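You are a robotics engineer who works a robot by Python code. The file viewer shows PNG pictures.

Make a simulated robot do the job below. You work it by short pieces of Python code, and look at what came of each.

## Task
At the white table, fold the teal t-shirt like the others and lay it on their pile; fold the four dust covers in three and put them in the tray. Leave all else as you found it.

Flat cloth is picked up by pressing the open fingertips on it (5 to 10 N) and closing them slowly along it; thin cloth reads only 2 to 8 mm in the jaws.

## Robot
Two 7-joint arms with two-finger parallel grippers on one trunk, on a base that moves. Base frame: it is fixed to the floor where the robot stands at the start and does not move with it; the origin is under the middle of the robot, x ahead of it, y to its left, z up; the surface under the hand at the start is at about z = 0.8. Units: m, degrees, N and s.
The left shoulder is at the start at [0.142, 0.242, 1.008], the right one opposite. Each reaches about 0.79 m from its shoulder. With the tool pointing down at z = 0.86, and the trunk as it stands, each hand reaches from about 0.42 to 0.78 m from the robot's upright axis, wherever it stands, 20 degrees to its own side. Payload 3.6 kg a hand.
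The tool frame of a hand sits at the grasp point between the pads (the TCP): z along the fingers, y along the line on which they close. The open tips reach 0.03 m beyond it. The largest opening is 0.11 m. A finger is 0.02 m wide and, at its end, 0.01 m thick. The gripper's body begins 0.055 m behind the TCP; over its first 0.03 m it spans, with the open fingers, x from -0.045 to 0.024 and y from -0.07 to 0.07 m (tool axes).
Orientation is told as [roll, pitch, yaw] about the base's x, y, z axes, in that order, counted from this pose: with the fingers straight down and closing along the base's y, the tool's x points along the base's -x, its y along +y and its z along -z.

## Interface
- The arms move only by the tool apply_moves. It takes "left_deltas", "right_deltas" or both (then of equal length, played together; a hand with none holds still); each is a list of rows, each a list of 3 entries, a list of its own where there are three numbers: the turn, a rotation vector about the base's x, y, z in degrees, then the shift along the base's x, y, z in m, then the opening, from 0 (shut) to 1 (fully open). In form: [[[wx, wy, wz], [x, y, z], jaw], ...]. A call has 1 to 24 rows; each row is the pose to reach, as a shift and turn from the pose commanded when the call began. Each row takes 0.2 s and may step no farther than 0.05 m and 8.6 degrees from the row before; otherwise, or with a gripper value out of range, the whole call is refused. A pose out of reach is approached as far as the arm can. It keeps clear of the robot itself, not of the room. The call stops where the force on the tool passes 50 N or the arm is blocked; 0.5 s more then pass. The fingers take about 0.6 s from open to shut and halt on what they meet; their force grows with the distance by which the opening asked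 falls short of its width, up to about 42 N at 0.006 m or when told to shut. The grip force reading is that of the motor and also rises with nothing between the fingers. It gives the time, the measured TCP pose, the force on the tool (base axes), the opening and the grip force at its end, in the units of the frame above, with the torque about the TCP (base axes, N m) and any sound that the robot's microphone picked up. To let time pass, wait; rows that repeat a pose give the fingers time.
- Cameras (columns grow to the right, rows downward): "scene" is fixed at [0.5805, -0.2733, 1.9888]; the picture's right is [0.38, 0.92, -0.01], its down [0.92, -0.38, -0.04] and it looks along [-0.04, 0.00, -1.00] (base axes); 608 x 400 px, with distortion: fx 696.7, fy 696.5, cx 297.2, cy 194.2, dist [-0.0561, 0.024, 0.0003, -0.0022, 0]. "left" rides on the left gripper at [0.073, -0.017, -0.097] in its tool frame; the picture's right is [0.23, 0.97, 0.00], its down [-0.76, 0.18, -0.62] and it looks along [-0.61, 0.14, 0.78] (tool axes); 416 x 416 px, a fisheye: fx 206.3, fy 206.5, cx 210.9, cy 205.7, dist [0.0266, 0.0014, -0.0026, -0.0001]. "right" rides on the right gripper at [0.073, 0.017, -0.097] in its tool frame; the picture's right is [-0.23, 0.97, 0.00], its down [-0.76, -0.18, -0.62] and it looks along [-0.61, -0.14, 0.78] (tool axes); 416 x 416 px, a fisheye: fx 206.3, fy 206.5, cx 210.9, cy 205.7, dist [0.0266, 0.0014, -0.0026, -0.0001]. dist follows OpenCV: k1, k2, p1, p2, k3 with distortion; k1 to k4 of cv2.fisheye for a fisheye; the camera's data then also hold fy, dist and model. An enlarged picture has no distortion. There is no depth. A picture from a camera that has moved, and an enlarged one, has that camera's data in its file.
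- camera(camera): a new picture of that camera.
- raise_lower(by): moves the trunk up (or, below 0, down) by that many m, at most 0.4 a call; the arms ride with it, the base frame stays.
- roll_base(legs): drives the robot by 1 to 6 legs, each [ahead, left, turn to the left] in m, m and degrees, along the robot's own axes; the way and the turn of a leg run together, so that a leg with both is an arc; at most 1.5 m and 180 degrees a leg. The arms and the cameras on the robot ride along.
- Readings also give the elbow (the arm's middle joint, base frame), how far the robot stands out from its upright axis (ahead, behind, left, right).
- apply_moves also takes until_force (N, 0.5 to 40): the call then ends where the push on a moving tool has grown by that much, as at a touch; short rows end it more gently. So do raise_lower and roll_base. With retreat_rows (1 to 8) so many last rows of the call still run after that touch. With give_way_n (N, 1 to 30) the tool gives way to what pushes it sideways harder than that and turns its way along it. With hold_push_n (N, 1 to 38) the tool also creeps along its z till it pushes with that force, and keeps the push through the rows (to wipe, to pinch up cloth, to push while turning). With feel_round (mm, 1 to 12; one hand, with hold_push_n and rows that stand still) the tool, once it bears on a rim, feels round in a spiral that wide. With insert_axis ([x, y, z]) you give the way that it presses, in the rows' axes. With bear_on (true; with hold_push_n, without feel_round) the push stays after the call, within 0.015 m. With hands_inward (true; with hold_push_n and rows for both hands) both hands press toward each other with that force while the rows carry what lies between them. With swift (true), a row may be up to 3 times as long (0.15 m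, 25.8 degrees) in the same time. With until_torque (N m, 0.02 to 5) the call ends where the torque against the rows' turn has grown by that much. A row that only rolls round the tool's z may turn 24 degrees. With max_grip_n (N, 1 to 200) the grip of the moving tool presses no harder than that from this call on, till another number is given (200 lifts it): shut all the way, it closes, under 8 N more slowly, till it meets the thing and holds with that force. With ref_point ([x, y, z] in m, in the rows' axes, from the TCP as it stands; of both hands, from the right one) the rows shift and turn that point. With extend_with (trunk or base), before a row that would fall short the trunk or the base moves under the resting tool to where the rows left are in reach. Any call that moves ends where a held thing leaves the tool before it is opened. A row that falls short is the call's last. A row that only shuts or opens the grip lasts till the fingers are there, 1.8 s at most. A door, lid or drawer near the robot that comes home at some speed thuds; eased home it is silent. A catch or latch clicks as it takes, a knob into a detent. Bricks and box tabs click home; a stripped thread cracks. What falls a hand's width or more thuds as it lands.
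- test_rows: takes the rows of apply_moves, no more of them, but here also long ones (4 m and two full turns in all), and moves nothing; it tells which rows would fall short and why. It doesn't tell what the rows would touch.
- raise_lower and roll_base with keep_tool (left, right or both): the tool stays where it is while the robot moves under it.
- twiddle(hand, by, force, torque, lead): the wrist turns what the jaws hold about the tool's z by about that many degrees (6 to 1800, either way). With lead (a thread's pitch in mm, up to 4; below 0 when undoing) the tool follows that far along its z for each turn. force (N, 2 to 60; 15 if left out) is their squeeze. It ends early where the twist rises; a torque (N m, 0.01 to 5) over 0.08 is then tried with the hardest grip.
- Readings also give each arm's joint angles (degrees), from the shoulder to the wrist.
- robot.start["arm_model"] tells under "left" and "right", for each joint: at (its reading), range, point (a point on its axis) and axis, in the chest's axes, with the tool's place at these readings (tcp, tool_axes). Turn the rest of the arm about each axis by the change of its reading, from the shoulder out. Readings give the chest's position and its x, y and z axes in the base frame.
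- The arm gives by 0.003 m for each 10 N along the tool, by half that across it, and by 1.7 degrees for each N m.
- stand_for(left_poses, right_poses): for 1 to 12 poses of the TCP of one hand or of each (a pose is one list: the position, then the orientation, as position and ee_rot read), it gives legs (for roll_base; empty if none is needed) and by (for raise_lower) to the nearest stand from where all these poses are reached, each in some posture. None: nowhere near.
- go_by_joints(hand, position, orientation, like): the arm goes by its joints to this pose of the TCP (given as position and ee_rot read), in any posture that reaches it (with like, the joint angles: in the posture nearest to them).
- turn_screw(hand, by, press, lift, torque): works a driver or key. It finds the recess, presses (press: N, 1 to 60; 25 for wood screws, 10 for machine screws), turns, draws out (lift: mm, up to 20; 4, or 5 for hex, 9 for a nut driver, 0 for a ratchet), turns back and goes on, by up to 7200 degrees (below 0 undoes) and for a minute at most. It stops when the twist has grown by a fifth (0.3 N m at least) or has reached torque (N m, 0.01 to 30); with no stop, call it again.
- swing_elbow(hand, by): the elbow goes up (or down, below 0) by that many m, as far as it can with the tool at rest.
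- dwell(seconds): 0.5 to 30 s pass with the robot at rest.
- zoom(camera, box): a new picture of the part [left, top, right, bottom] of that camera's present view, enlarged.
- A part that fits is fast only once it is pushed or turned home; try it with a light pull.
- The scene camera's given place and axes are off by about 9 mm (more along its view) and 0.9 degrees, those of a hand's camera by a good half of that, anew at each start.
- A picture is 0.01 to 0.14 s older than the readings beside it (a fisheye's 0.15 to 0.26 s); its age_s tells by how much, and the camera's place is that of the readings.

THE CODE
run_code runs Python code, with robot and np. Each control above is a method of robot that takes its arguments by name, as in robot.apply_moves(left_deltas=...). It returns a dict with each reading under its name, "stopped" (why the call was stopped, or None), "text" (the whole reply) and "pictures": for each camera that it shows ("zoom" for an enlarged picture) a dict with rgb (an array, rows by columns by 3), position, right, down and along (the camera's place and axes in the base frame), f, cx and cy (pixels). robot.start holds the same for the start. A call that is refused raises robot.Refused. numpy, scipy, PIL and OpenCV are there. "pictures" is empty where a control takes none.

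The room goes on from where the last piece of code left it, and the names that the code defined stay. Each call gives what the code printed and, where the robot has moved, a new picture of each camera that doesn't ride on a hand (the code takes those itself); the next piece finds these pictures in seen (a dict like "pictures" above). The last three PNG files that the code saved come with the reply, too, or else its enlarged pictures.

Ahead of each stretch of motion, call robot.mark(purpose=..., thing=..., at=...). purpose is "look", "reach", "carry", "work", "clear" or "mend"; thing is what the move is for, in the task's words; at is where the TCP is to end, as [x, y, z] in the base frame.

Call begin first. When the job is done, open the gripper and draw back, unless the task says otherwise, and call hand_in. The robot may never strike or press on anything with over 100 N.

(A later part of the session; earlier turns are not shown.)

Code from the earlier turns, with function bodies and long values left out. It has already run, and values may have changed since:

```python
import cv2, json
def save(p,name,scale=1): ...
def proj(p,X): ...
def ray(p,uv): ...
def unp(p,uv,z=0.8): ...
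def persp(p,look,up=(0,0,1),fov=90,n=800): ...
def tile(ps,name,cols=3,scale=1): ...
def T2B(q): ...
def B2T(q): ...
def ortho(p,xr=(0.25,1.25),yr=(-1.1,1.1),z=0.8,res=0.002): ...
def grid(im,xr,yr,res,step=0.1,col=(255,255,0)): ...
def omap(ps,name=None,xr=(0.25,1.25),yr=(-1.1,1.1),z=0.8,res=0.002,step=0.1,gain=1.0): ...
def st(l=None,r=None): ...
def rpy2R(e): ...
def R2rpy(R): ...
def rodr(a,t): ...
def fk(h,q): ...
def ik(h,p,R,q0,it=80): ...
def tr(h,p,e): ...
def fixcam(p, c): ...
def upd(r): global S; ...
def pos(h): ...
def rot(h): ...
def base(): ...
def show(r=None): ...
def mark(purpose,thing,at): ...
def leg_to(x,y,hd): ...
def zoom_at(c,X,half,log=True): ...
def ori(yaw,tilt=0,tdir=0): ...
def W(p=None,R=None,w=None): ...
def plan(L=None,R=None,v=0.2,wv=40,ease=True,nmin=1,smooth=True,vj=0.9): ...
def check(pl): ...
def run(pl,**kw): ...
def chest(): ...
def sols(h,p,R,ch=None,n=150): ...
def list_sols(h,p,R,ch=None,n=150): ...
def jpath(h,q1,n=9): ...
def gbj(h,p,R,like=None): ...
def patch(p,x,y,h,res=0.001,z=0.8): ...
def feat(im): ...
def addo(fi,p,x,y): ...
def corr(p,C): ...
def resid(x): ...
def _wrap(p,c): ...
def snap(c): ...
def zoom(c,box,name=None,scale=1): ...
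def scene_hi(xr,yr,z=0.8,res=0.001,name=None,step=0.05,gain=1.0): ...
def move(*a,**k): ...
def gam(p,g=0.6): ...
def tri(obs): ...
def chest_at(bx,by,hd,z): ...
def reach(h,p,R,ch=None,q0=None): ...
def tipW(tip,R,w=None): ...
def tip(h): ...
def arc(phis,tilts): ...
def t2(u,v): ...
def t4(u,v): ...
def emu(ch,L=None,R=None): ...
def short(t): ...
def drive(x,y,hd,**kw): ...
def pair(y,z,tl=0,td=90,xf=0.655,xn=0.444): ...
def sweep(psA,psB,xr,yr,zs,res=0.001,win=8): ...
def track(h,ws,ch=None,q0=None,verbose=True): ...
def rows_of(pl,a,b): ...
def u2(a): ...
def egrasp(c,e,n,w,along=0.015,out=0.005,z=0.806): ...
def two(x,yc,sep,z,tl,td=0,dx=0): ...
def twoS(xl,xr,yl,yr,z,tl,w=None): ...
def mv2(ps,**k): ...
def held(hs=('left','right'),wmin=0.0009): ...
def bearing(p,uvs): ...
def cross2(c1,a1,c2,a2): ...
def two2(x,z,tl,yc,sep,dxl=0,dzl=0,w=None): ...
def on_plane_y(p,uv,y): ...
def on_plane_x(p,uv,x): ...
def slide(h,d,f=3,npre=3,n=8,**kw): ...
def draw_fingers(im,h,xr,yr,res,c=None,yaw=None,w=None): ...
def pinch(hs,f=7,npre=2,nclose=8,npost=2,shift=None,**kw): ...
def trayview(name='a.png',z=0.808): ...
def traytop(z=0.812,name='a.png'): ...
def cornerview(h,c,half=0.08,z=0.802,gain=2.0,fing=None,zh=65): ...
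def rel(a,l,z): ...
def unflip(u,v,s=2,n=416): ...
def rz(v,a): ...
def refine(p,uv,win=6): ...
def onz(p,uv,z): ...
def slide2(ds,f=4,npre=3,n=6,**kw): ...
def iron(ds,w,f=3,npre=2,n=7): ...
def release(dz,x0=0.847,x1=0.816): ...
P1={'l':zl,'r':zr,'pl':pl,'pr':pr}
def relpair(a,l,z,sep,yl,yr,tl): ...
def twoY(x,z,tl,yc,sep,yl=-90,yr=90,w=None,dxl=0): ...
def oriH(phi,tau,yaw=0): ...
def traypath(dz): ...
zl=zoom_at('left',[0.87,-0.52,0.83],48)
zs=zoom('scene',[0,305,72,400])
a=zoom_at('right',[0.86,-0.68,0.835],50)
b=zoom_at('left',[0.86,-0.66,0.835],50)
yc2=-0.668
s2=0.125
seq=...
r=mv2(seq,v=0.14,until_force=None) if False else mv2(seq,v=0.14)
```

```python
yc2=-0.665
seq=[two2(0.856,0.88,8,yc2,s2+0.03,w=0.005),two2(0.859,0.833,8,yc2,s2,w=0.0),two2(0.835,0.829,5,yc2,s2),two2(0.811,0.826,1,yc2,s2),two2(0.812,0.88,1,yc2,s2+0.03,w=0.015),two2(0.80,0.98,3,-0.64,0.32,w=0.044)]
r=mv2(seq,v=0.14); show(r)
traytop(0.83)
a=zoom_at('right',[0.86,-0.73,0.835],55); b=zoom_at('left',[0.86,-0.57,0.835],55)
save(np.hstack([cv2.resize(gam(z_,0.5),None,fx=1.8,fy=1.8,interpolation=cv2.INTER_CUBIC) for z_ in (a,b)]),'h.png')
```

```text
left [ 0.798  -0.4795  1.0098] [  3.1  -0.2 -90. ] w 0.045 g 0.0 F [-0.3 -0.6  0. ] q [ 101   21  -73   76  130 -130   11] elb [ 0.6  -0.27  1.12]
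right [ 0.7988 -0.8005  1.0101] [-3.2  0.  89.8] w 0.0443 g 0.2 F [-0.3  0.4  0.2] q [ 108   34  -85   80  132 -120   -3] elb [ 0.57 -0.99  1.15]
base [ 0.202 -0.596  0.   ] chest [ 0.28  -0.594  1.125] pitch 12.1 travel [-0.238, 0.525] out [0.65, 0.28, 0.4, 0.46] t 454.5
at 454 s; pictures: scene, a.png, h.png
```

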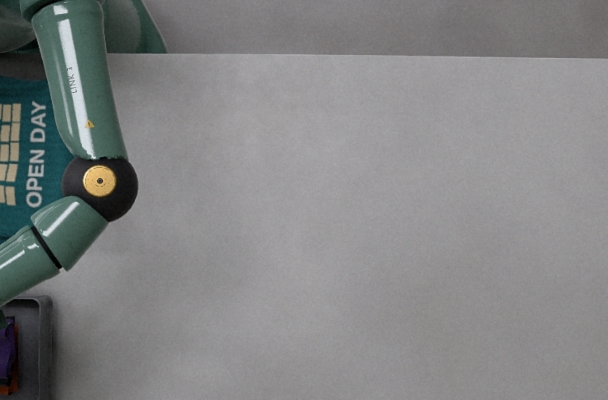

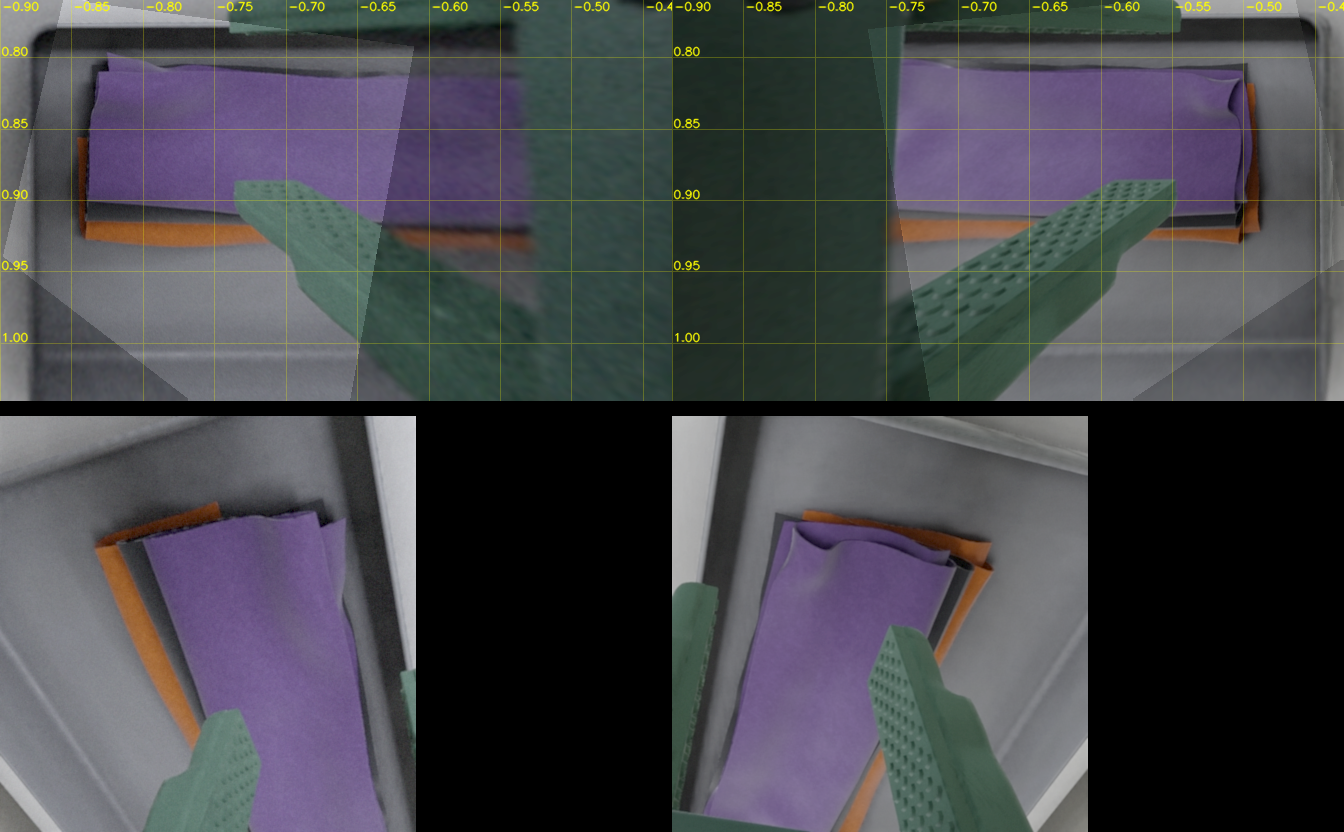

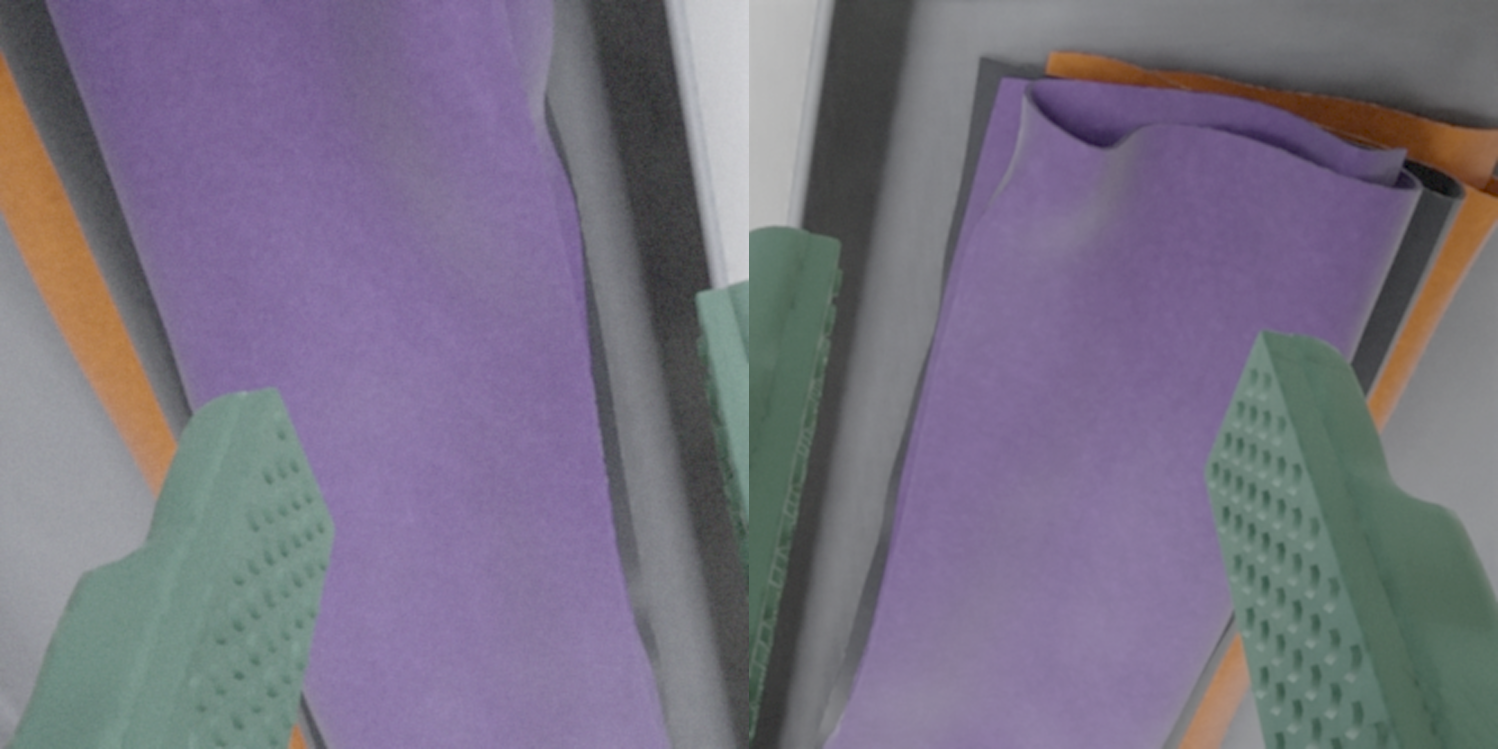

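```python
mark('reach','yellow dust cover',[0.485,0.905,1.01])
r=drive(0.12,0.41,42); show(r)
print(tip('left'),tip('right'))
pl=snap('left'); pr=snap('right')
zl=zoom_at('left',[0.50,0.77,0.82],65); zr=zoom_at('right',[0.50,0.77,0.82],50)
Y1={'pl':pl,'pr':pr,'l':zl,'r':zr}
save(np.hstack([gam(pl,0.7),gam(pr,0.7)]),'h0.png')
save(np.hstack([cv2.resize(gam(z_,0.65),None,fx=1.8,fy=1.8,interpolation=cv2.INTER_CUBIC) for z_ in (zl,zr)]),'h.png')
im=omap([pl,zl],'o.png',(0.36,0.66),(0.62,0.92),z=0.81,res=0.0004,step=0.02,gain=1.6)
```

```text
left [0.5111 0.8813 1.0099] [  3.3   0.1 -49.5] w 0.045 g 0.1 F [0.4 0.1 0.1] q [ 101   21  -74   76  130 -130   11] elb [0.23 0.91 1.13]
right [0.7194 0.6381 1.0104] [ -3.2   0.  130.3] w 0.0443 g 0.2 F [-0.1 -0.2  0.1] q [ 108   34  -85   80  132 -120   -3] elb [0.67 0.35 1.15]
base [ 0.133  0.412 40.4  ] chest [0.191 0.458 1.125] pitch 12.1 travel [-0.238, 0.525] out [0.65, 0.31, 0.4, 0.46] t 471.1
[0.5123967  0.88245224 0.97994979] [0.72070127 0.63920344 0.98044678]
at 471 s; pictures: scene, h0.png, h.png, o.png
```

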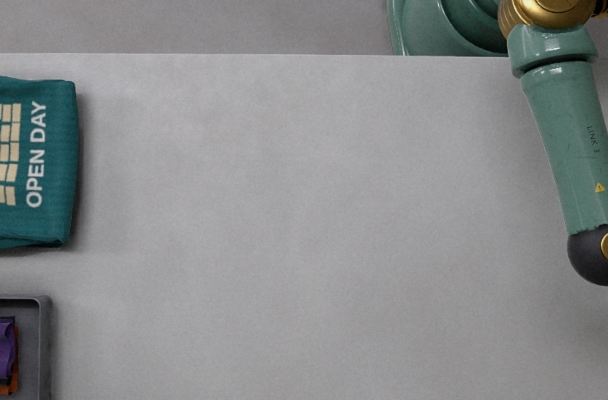

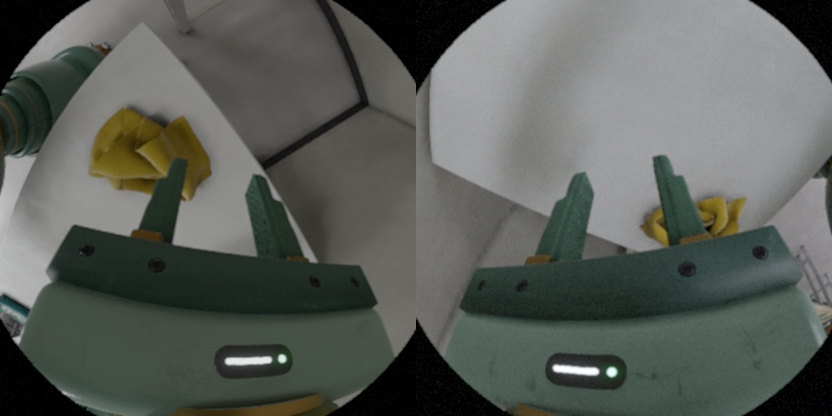

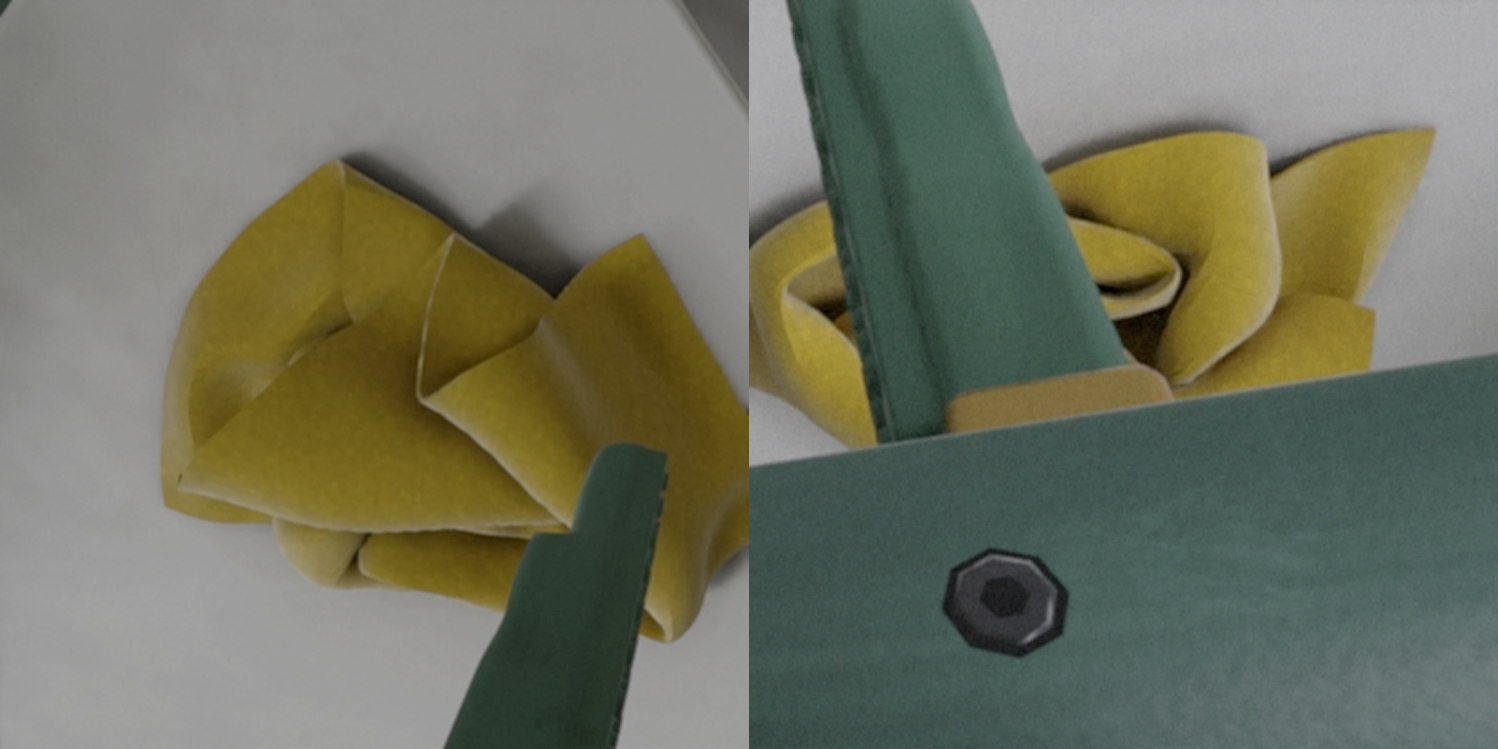

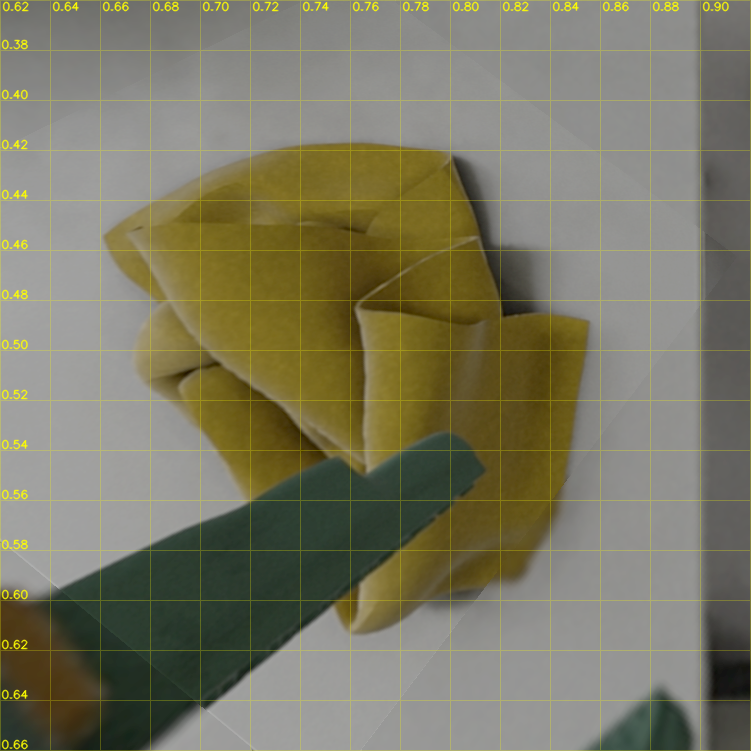

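```python
print(r['text'][:600]); print(r['stopped'])
def enh(p,s=2.0):
    im=p['rgb'].astype(np.float32); g=im[...,0]*0.6+im[...,1]*0.4
    lab=cv2.createCLAHE(3.0,(4,4)).apply(np.clip(g*1.6,0,255).astype(np.uint8))
    out=np.clip(im/(g[...,None]+1)*lab[...,None],0,255).astype(np.uint8)
    return cv2.resize(out,None,fx=s,fy=s,interpolation=cv2.INTER_CUBIC)
za=zoom_at('left',[0.45,0.715,0.82],30); zb=zoom_at('left',[0.46,0.79,0.82],32)
save(np.hstack([enh(za),enh(zb)]),'h.png')
```

```text
time: 471.1
left_position: [0.8159, 0.6101, 1.0099]
left_ee_rot: [3.3, 0.1, -72.6]
left_wrist_force: [0.4, -0.1, 0.1]
left_wrist_torque: [0.01, 0.04, 0.01]
left_width: 0.045
left_finger_force: 0.1
left_joint angles: [101.2, 20.6, -73.5, 75.9, 129.7, -130.5, 11.4]
left_elbow: [0.566, 0.7522, 1.1251]
right_position: [0.9121, 0.3047, 1.0104]
right_ee_rot: [-3.2, 0.0, 107.2]
right_wrist_force: [-0.2, -0.1, 0.1]
right_wrist_torque: [0.02, -0.01, 0.0]
right_width: 0.0443
right_finger_force: 0.2
right_joint angles: [108.0, 33.8, -84.8, 80.2, 131.9, -119.9, -2.7]
right_elbow: [0.7511, 0.059, 1.1531]
t
None
at 471 s; pictures: h.png
```

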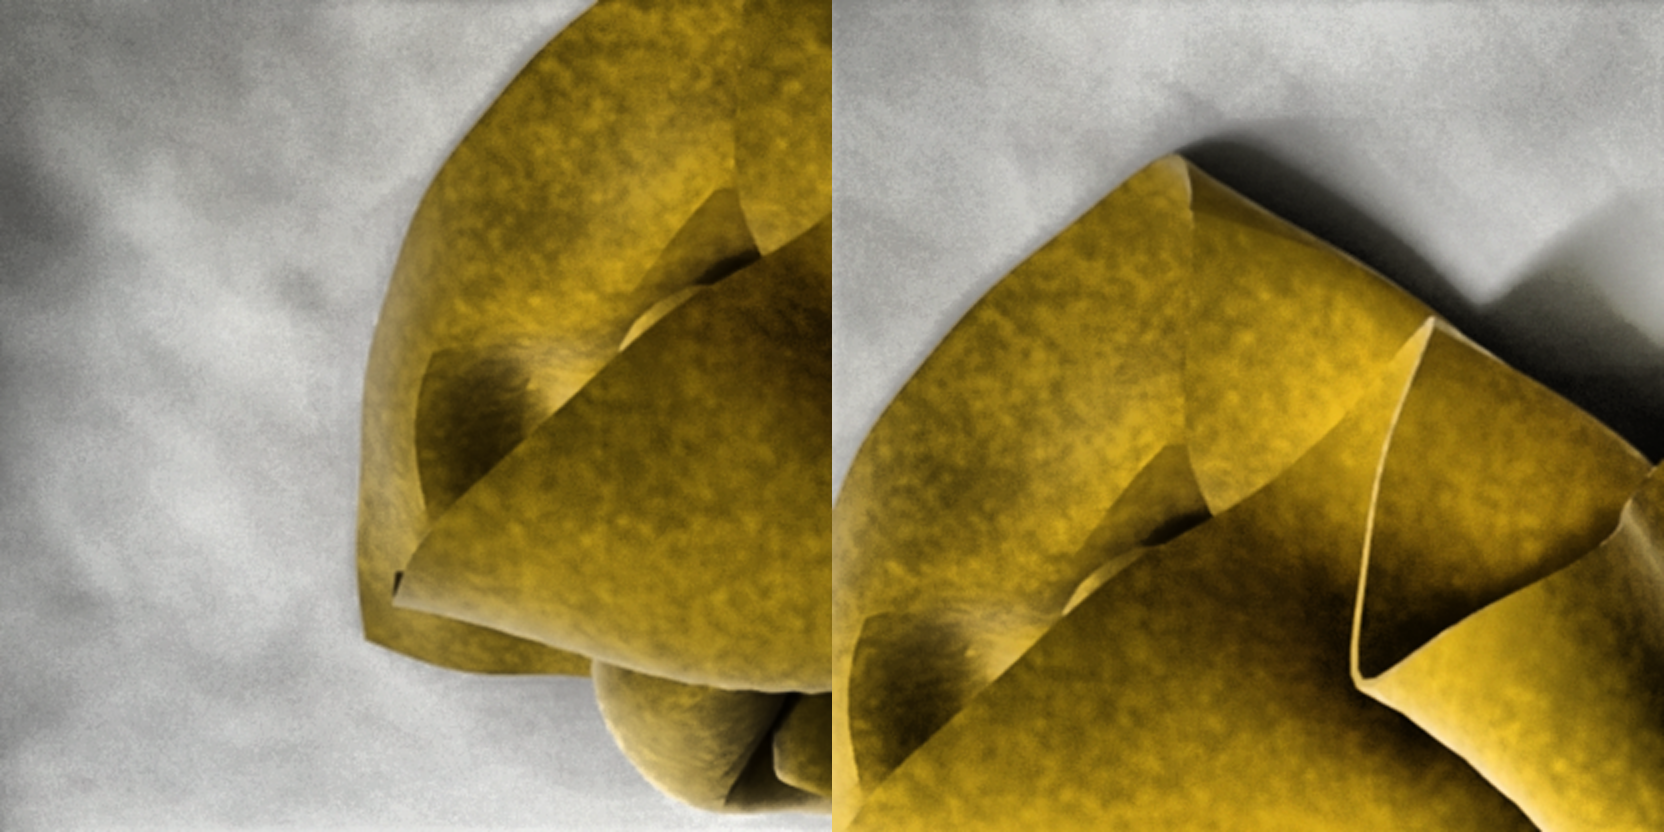

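```python
zr2=zoom_at('right',[0.46,0.69,0.82],25)
save(np.hstack([enh(zr2),enh(P1['y'])]),'h.png')
print('Y1',tri([(za,(365/2,638/2)),(zr,((1435-749)/1.8,128/1.8))]))
print('fold',tri([(za,(395/2,603/2)),(zr,((1375-749)/1.8,310/1.8))]))
print('Y2',tri([(zl,(641/1.8,234/1.8)),(P1['y'],(322/1.8,193/1.8))]))
print('S2',tri([(zl,(453/1.8,235/1.8)),(P1['y'],(93/1.8,195/1.8))]))
print('S2b',tri([(zl,(453/1.8,235/1.8)),(P1['y'],(42/1.8,212/1.8))]))
print('F',tri([(zl,(340/1.8,160/1.8)),(P1['y'],(42/1.8,212/1.8))]))
print('fold vs y',tri([(za,(395/2,603/2)),(P1['y'],(28/1.8,470/1.8))]), tri([(za,(395/2,603/2)),(P1['y'],(100/1.8,555/1.8))]))
```

```text
Y1 (array([0.4563, 0.6589, 0.8043]), [0.0028, 0.0028])
fold (array([0.4546, 0.6993, 0.8403]), [0.0031, 0.0031])
Y2 (array([0.49  , 0.8538, 0.8013]), [0.0003, 0.0003])
S2 (array([0.4542, 0.8175, 0.8298]), [0.0002, 0.0002])
S2b (array([0.4532, 0.814 , 0.8396]), [0.0069, 0.0069])
F (array([0.4225, 0.8006, 0.8109]), [0.0004, 0.0004])
fold vs y (array([0.4527, 0.7351, 0.8749]), [0.0076, 0.0076]) (array([0.452 , 0.7138, 0.8595]), [0.001, 0.001])
at 471 s; pictures: h.png
```

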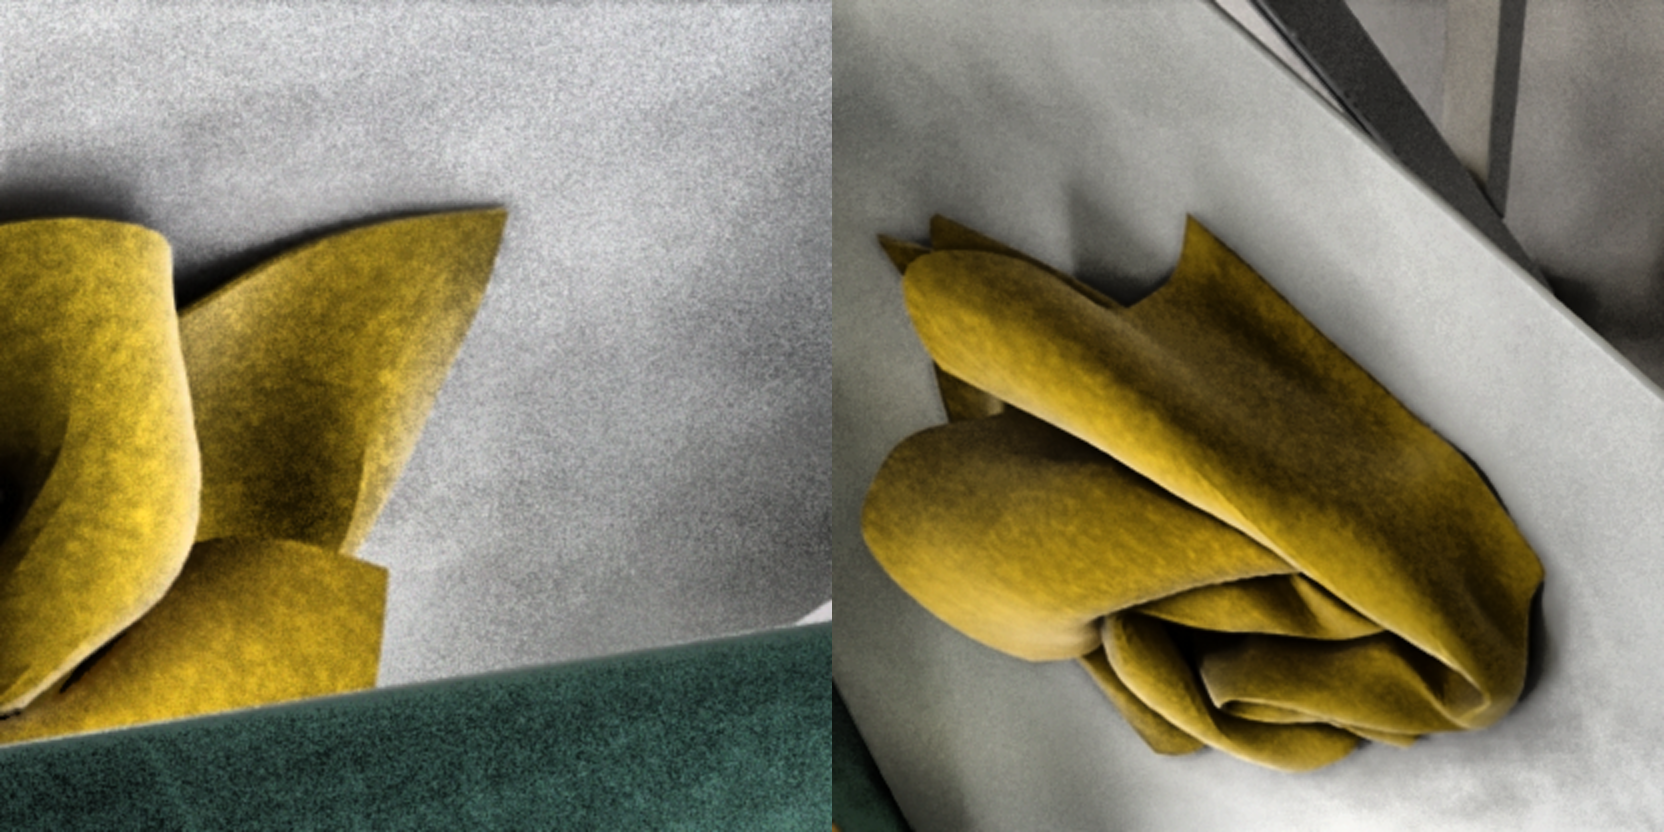

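```python
mark('reach','yellow dust cover',[0.51,0.845,0.89])
Lw=[tipW([0.51,0.87,0.93],ori(-72),0.042),tipW([0.512,0.848,0.86],ori(-95),0.042)]
Rw=[tipW([0.58,0.64,0.95],ori(78),0.044),tipW([0.475,0.69,0.895],ori(25),0.045)]
r=move(Lw,Rw,v=0.2,wv=42); show(r)
a,b=cornerview('left',(0.52,0.83),half=0.07,gain=1.5)
zl2=zoom_at('left',[0.52,0.835,0.805],60); zr3=zoom_at('right',[0.46,0.715,0.825],55)
save(a,'cv.png'); save(np.hstack([enh(zl2),enh(zr3)]),'h.png')
```

```text
left [0.5119 0.848  0.8896] [  0.2  -0.1 -94.9] w 0.0418 g 0.0 F [ 0.1  0.  -0.3] q [  81   16  -64   79  113 -131  -33] elb [0.23 0.89 1.02]
right [0.4746 0.6904 0.925 ] [-0.3 -0.1 25. ] w 0.0443 g 0.0 F [ 0.1 -0.5  0.2] q [ 121   11 -112  103  128  -82  125] elb [0.61 0.45 1.21]
base [ 0.133  0.412 40.4  ] chest [0.191 0.458 1.125] pitch 12.1 travel [-0.238, 0.525] out [0.63, 0.31, 0.38, 0.33] t 474.5
at 474 s; pictures: scene, cv.png, h.png
```

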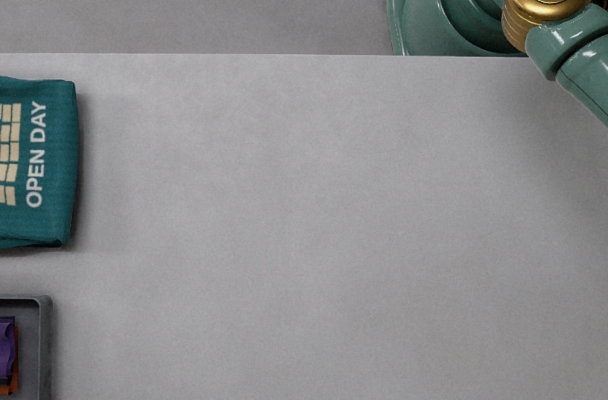

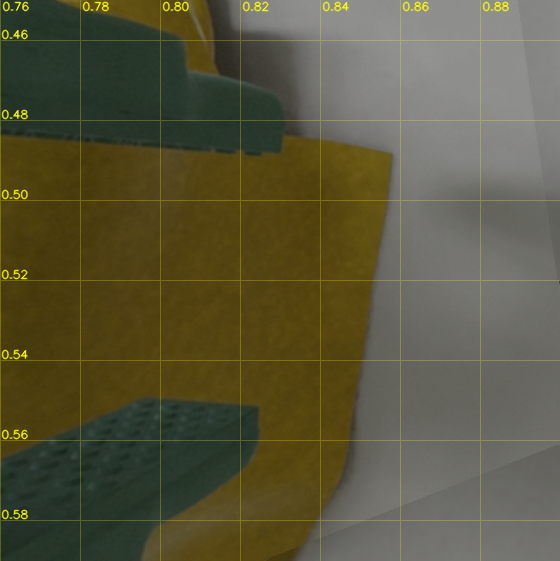

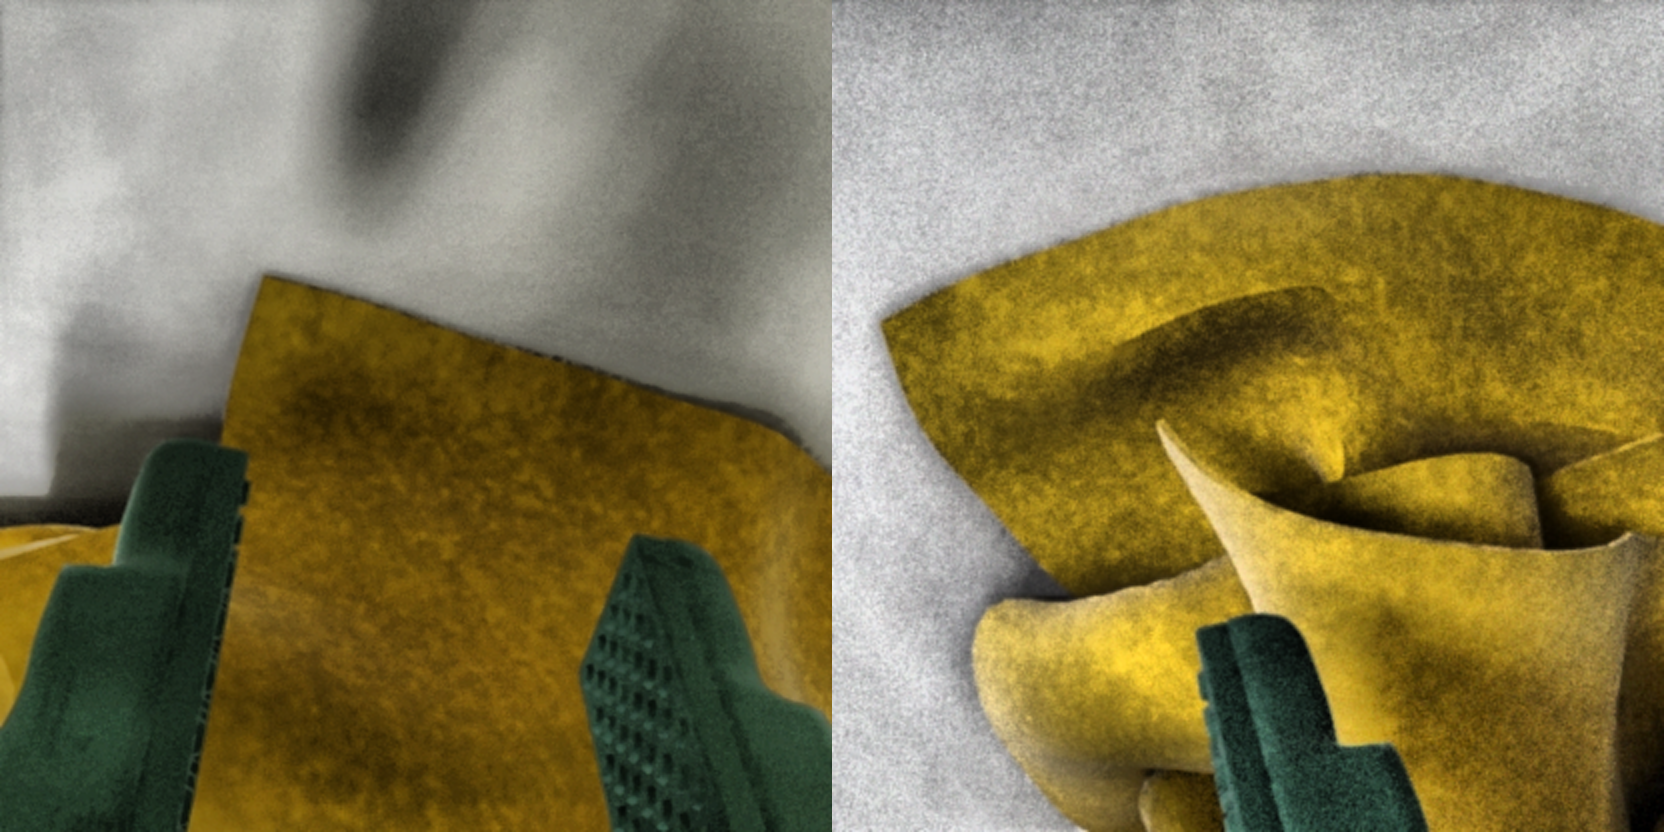

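```python
zr4=zoom_at('right',[0.47,0.75,0.83],85)
save(enh(zr4,2.2),'z.png')
print(B2T(zr3['position']))
tipuv=((1160-832)/2,420/2); arch=((1630-832)/2,535/2)
for nm,uv in (('tip',tipuv),('arch',arch)):
    print(nm,'za',tri([(zr3,uv),(za,(395/2,603/2))]),'za tick',tri([(zr3,uv),(za,(398/2,572/2))]),'zr2',tri([(zr3,uv),(zr2,(388/2,570/2))]))
    print([onz(zr3,uv,z) for z in (0.81,0.825,0.84,0.855)])
print('Y1',tri([(zr3,((882-832)/2,321/2)),(za,(365/2,638/2))]))
```

```text
[0.40303201 0.6784971  1.0173962 ]
tip za (array([0.4505, 0.7036, 0.848 ]), [0.0019, 0.0019]) za tick (array([0.4497, 0.7046, 0.8441]), [0.0001, 0.0001]) zr2 (array([0.4518, 0.7047, 0.8346]), [0.0014, 0.0014])
[array([0.4588, 0.7097, 0.81  ]), array([0.4547, 0.7075, 0.825 ]), array([0.4507, 0.7052, 0.84  ]), array([0.4467, 0.7029, 0.855 ])]
arch za (array([0.4439, 0.7446, 0.8951]), [0.007, 0.007]) za tick (array([0.4433, 0.746 , 0.8925]), [0.0056, 0.0056]) zr2 (array([0.4469, 0.734 , 0.8467]), [0.0329, 0.0329])
[array([0.4604, 0.7915, 0.81  ]), array([0.4562, 0.7833, 0.825 ]), array([0.4521, 0.7751, 0.84  ]), array([0.4479, 0.767 , 0.855 ])]
Y1 (array([0.4534, 0.6648, 0.8139]), [0.0008, 0.0008])
at 474 s; pictures: z.png
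```

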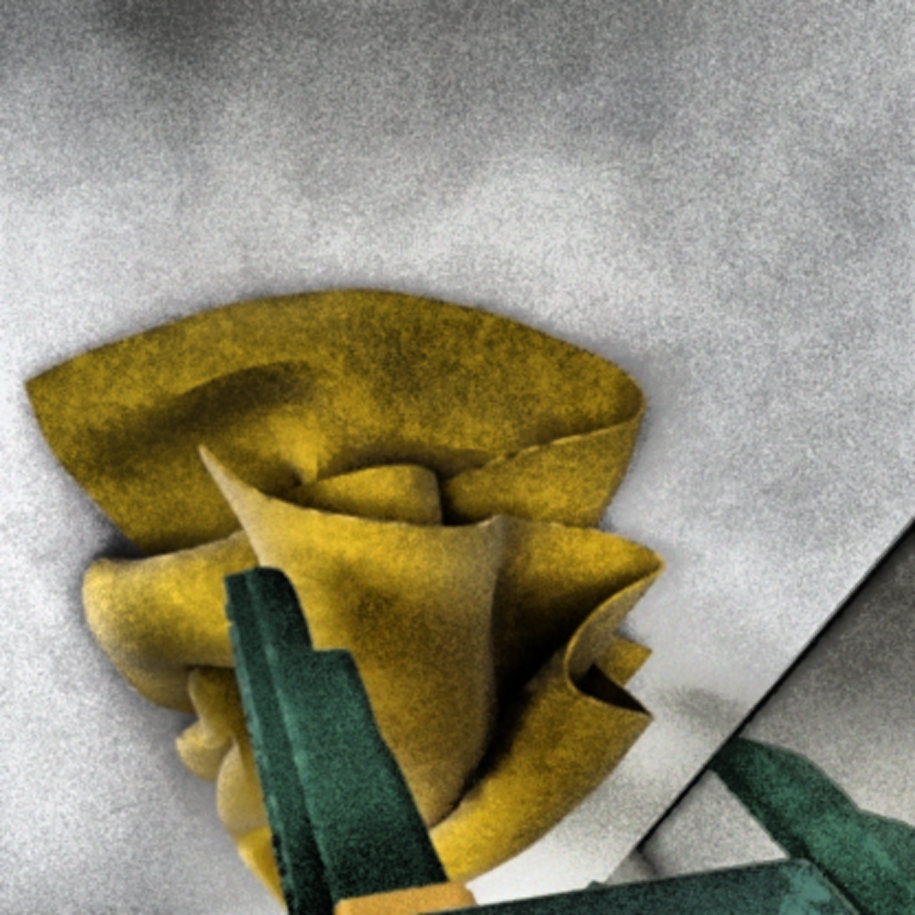

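```python
X=np.array([0.4505,0.7045,0.842]); ims=[]
zr5=zoom_at('right',X+[0.012,0.008,0],25)
for p in (P1['y'],zr2,za,zr5):
    im=enh(p,1.6).copy()
    for Xq,col in ((X,(255,0,0)),(X-[0,0,0.015],(0,0,255))):
        u=np.ravel(proj(p,T2B(Xq)))*1.6; cv2.circle(im,(int(u[0]),int(u[1])),6,col,1)
    ims.append(im)
tile(ims,'z.png',2,1.0)
```

```text
at 474 s; pictures: z.png
```

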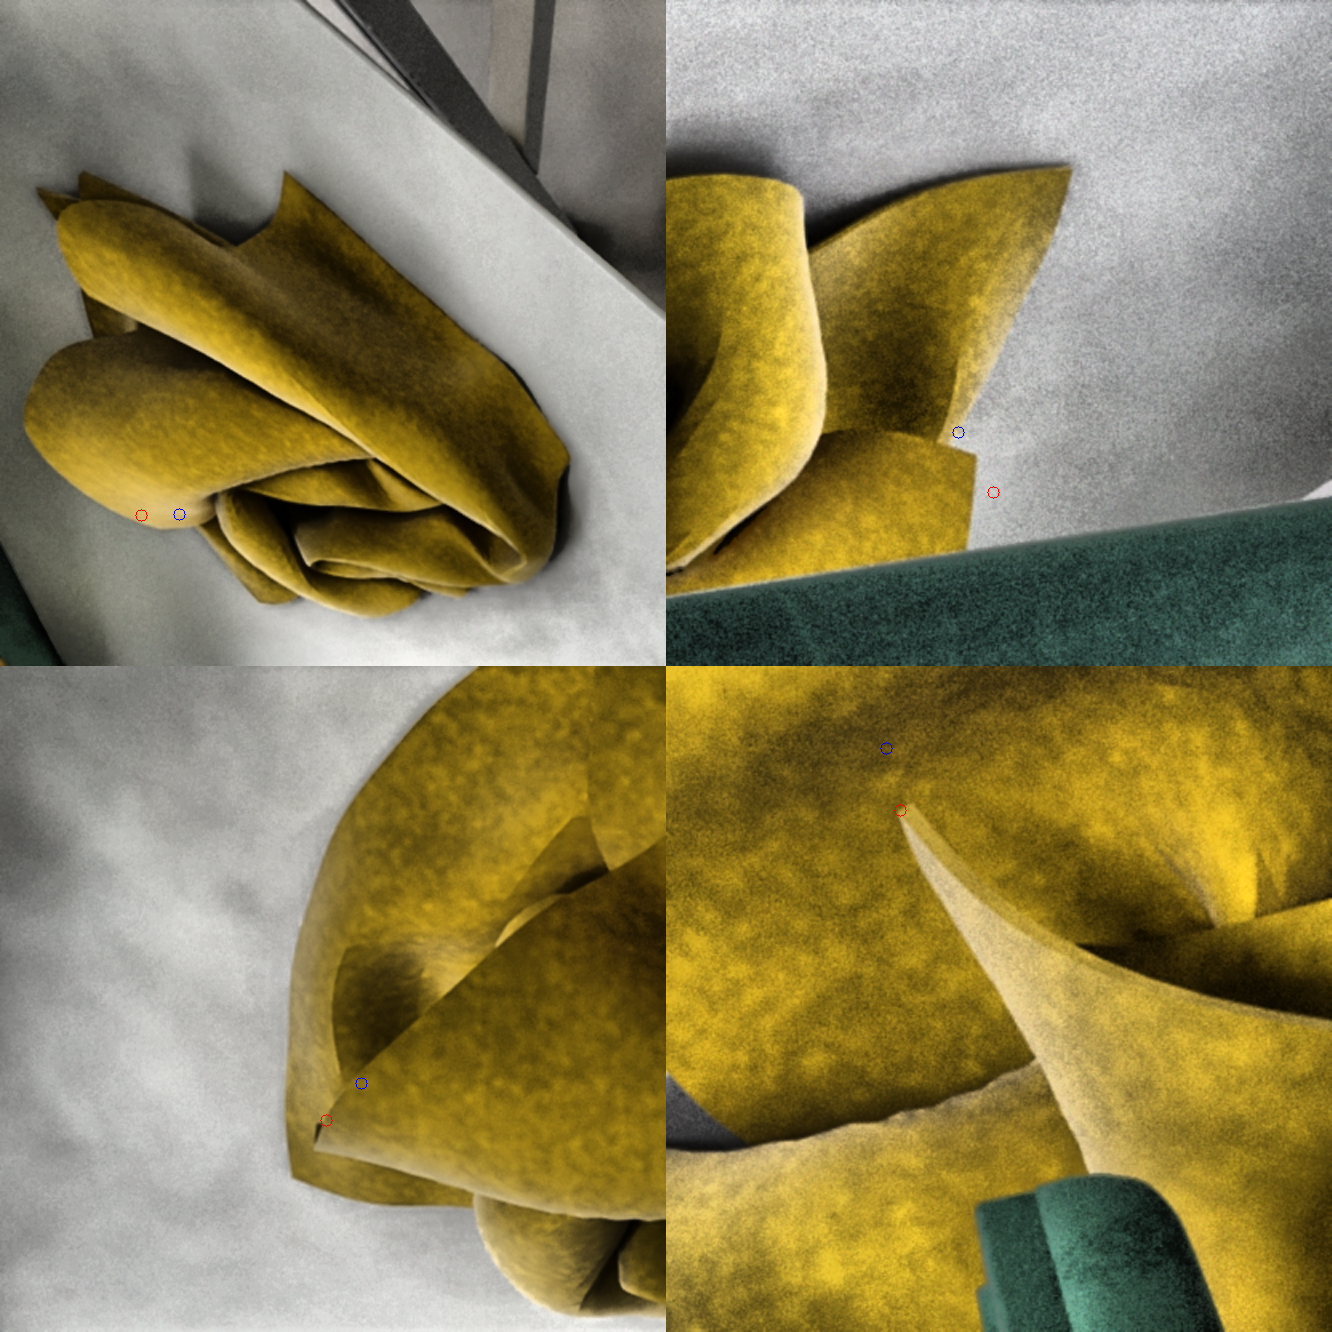

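```python
print([on_plane_x(P1['y'],(u/1.6,v/1.6),0.452).tolist() for u,v in [(158,528),(130,518),(100,503),(72,480),(50,455),(30,430),(24,405),(45,360),(85,338)]])
def tiltgrasp(low,w,tilt,ad):
    R=ori(ad-90,tilt,ad); up=R[:,1]*np.sign(R[2,1]); return np.array(low)+up*w/2,R
c,Rg=tiltgrasp([0.4595,0.714,0.823],0.046,48,98); print(c,Rg[:,2])
pre=c-Rg[:,2]*0.012-u2(98)*0.03+[0,0,0.006]
Rw=[tipW([0.472,0.665,0.885],ori(14,30,98),0.046),tipW(pre,Rg,0.046),tipW(c,Rg,0.046)]
move(None,Rw,dry=True); track('right',Rw); print(pre)
```

```text
[[0.452, 0.7, 0.839], [0.452, 0.704, 0.848], [0.452, 0.711, 0.856], [0.452, 0.719, 0.862], [0.452, 0.728, 0.866], [0.452, 0.736, 0.868], [0.452, 0.744, 0.867], [0.452, 0.759, 0.856], [0.452, 0.769, 0.842]]
[0.45735813 0.72924023 0.84009233] [-0.10342577  0.73591259 -0.66913061]
9 rows: every row is in reach
([114, 34, -112, 131, 79, -58, 150], 0.0)
([93, 39, -107, 132, 42, -52, 163], 0.0)
([91, 32, -107, 124, 42, -51, 164], 0.0)
[0.46277443 0.69070124 0.8541219 ]
at 474 s; pictures: scene
```

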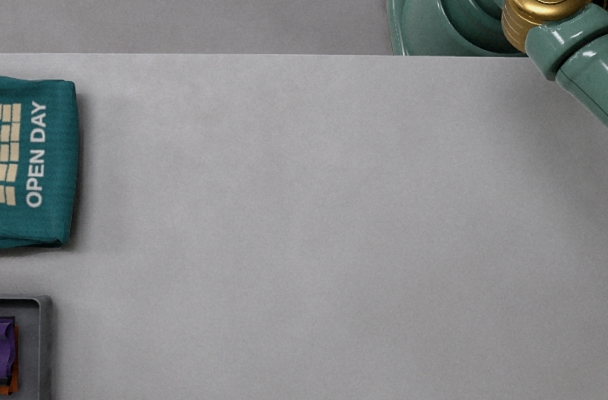

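```python
c,Rg=tiltgrasp([0.4605,0.7155,0.827],0.046,56,101); print(c)
pre=c-u2(101)*0.034+[0,0,0.004]
Rw=[tipW([0.474,0.665,0.885],ori(16,34,101),0.046),tipW(pre,Rg,0.046)]
gl=np.array([0.5135,0.8432,0.806])
move([tipW(gl+[0,0.002,0.03],ori(-95),0.042)],Rw,dry=True); move(None,Rw+[tipW(c,Rg,0.046)],dry=True)
mark('reach','yellow dust cover',c-Rg[:,2]*0.03)
r=move([tipW(gl+[0,0.002,0.03],ori(-95),0.042)],Rw,v=0.12); show(r)
zr6=zoom_at('right',[0.455,0.712,0.842],65)
im=enh(zr6,2.0).copy()
for Xq in (c+Rg[:,1]*0.023+Rg[:,0]*0.01,c-Rg[:,1]*0.023+Rg[:,0]*0.01,[0.4518,0.7047,0.837]):
    u=np.ravel(proj(zr6,T2B(np.array(Xq))))*2; cv2.circle(im,(int(u[0]),int(u[1])),6,(255,0,0),1)
save(im,'z.png')
```

```text
[0.45804592 0.72812514 0.84606786]
9 rows: every row is in reach
10 rows: every row is in reach
left [0.5136 0.8456 0.8664] [ -0.3  -0.2 -94.9] w 0.0418 g 0.0 F [0.3 0.  0.4] q [  78   15  -64   77  109 -129  -36] elb [0.23 0.88 1.01]
right [0.4699 0.6702 0.867 ] [56.1  0.1 11. ] w 0.0443 g 0.1 F [-0.   0.3  0.3] q [ 80  44 -99 130  32 -43 153] elb [0.66 0.28 1.03]
base [ 0.133  0.412 40.4  ] chest [0.191 0.458 1.125] pitch 12.1 travel [-0.238, 0.525] out [0.63, 0.31, 0.38, 0.5] t 477.0
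at 477 s; pictures: scene, z.png
```

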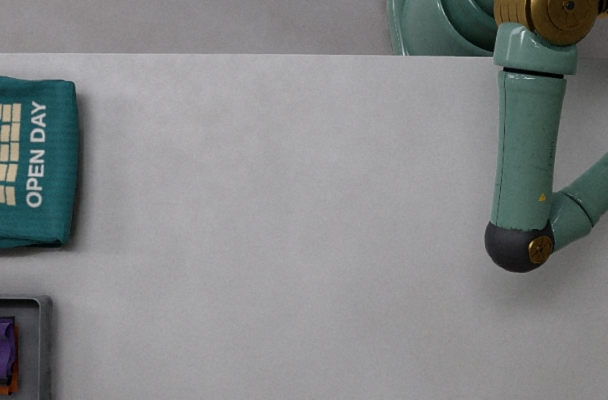

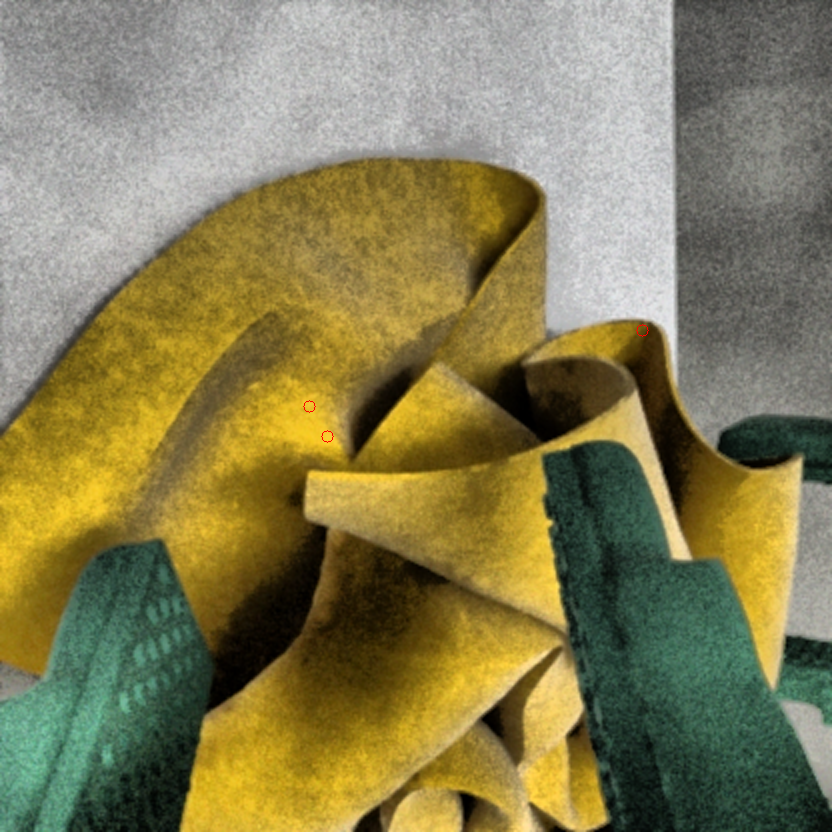

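```python
print(tri([(zr6,(308/2,472/2)),(zr3,((1160-832)/2,420/2))]))
print(tri([(zr6,(308/2,472/2)),(zr2,(388/2,570/2))]))
print(tri([(zr6,(305/2,518/2)),(zr2,(345/2,552/2))]))
print('arch top',tri([(zr6,(637/2,385/2)),(zr3,((1630-832)/2,535/2))]))
print(B2T(zr6['position']))
for uv in [(308,472),(400,474),(480,466),(550,440),(610,415),(637,385)]: print(on_plane_x(zr6,(uv[0]/2,uv[1]/2),0.455))
```

```text
(array([0.4553, 0.7063, 0.8311]), [0.0021, 0.0021])
(array([0.4551, 0.7013, 0.8369]), [0.0008, 0.0008])
(array([0.4614, 0.702 , 0.8351]), [0.0014, 0.0014])
arch top (array([0.4553, 0.7698, 0.849 ]), [0.0056, 0.0056])
[0.41416107 0.59128158 0.93405407]
[0.455 0.7   0.837]
[0.455 0.702 0.85 ]
[0.455 0.707 0.858]
[0.455 0.719 0.861]
[0.455 0.731 0.864]
[0.455 0.747 0.86 ]
at 477 s; pictures: none, as the robot has not moved
```

```python
c,Rg=tiltgrasp([0.4625,0.7135,0.827],0.045,56,101)
r=move(None,[tipW(c,Rg,0.045)],v=0.07)
z1=zoom_at('right',c,70)
mark('work','yellow dust cover',c-Rg[:,2]*0.033)
r=move(None,[tipW(c-Rg[:,2]*0.003,Rg,0.0)],nmin=4,vj=0.5); show(r)
z2=zoom_at('right',c,70)
save(np.hstack([enh(z1,1.7),enh(z2,1.7)]),'z.png')
a,b=cornerview('left',(0.52,0.83),half=0.07,gain=1.5,fing=(gl,-95,0.042)); save(a,'cv.png')
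```

```text
left [0.5136 0.8456 0.8664] [ -0.3  -0.2 -94.9] w 0.0418 g 0.1 F [ 0.3 -0.1  0. ] q [  78   15  -64   77  109 -129  -36] elb [0.23 0.88 1.01]
right [0.4656 0.6984 0.8639] [56.1 -0.1 11. ] w 0.0025 g 42.3 F [-0.5  0.2  0.3] q [ 77  39 -95 126  36 -45 150] elb [0.65 0.3  1.01]
base [ 0.133  0.412 40.4  ] chest [0.192 0.458 1.124] pitch 12.1 travel [-0.238, 0.525] out [0.63, 0.31, 0.38, 0.48] t 480.1
at 480 s; pictures: scene, z.png, cv.png
```

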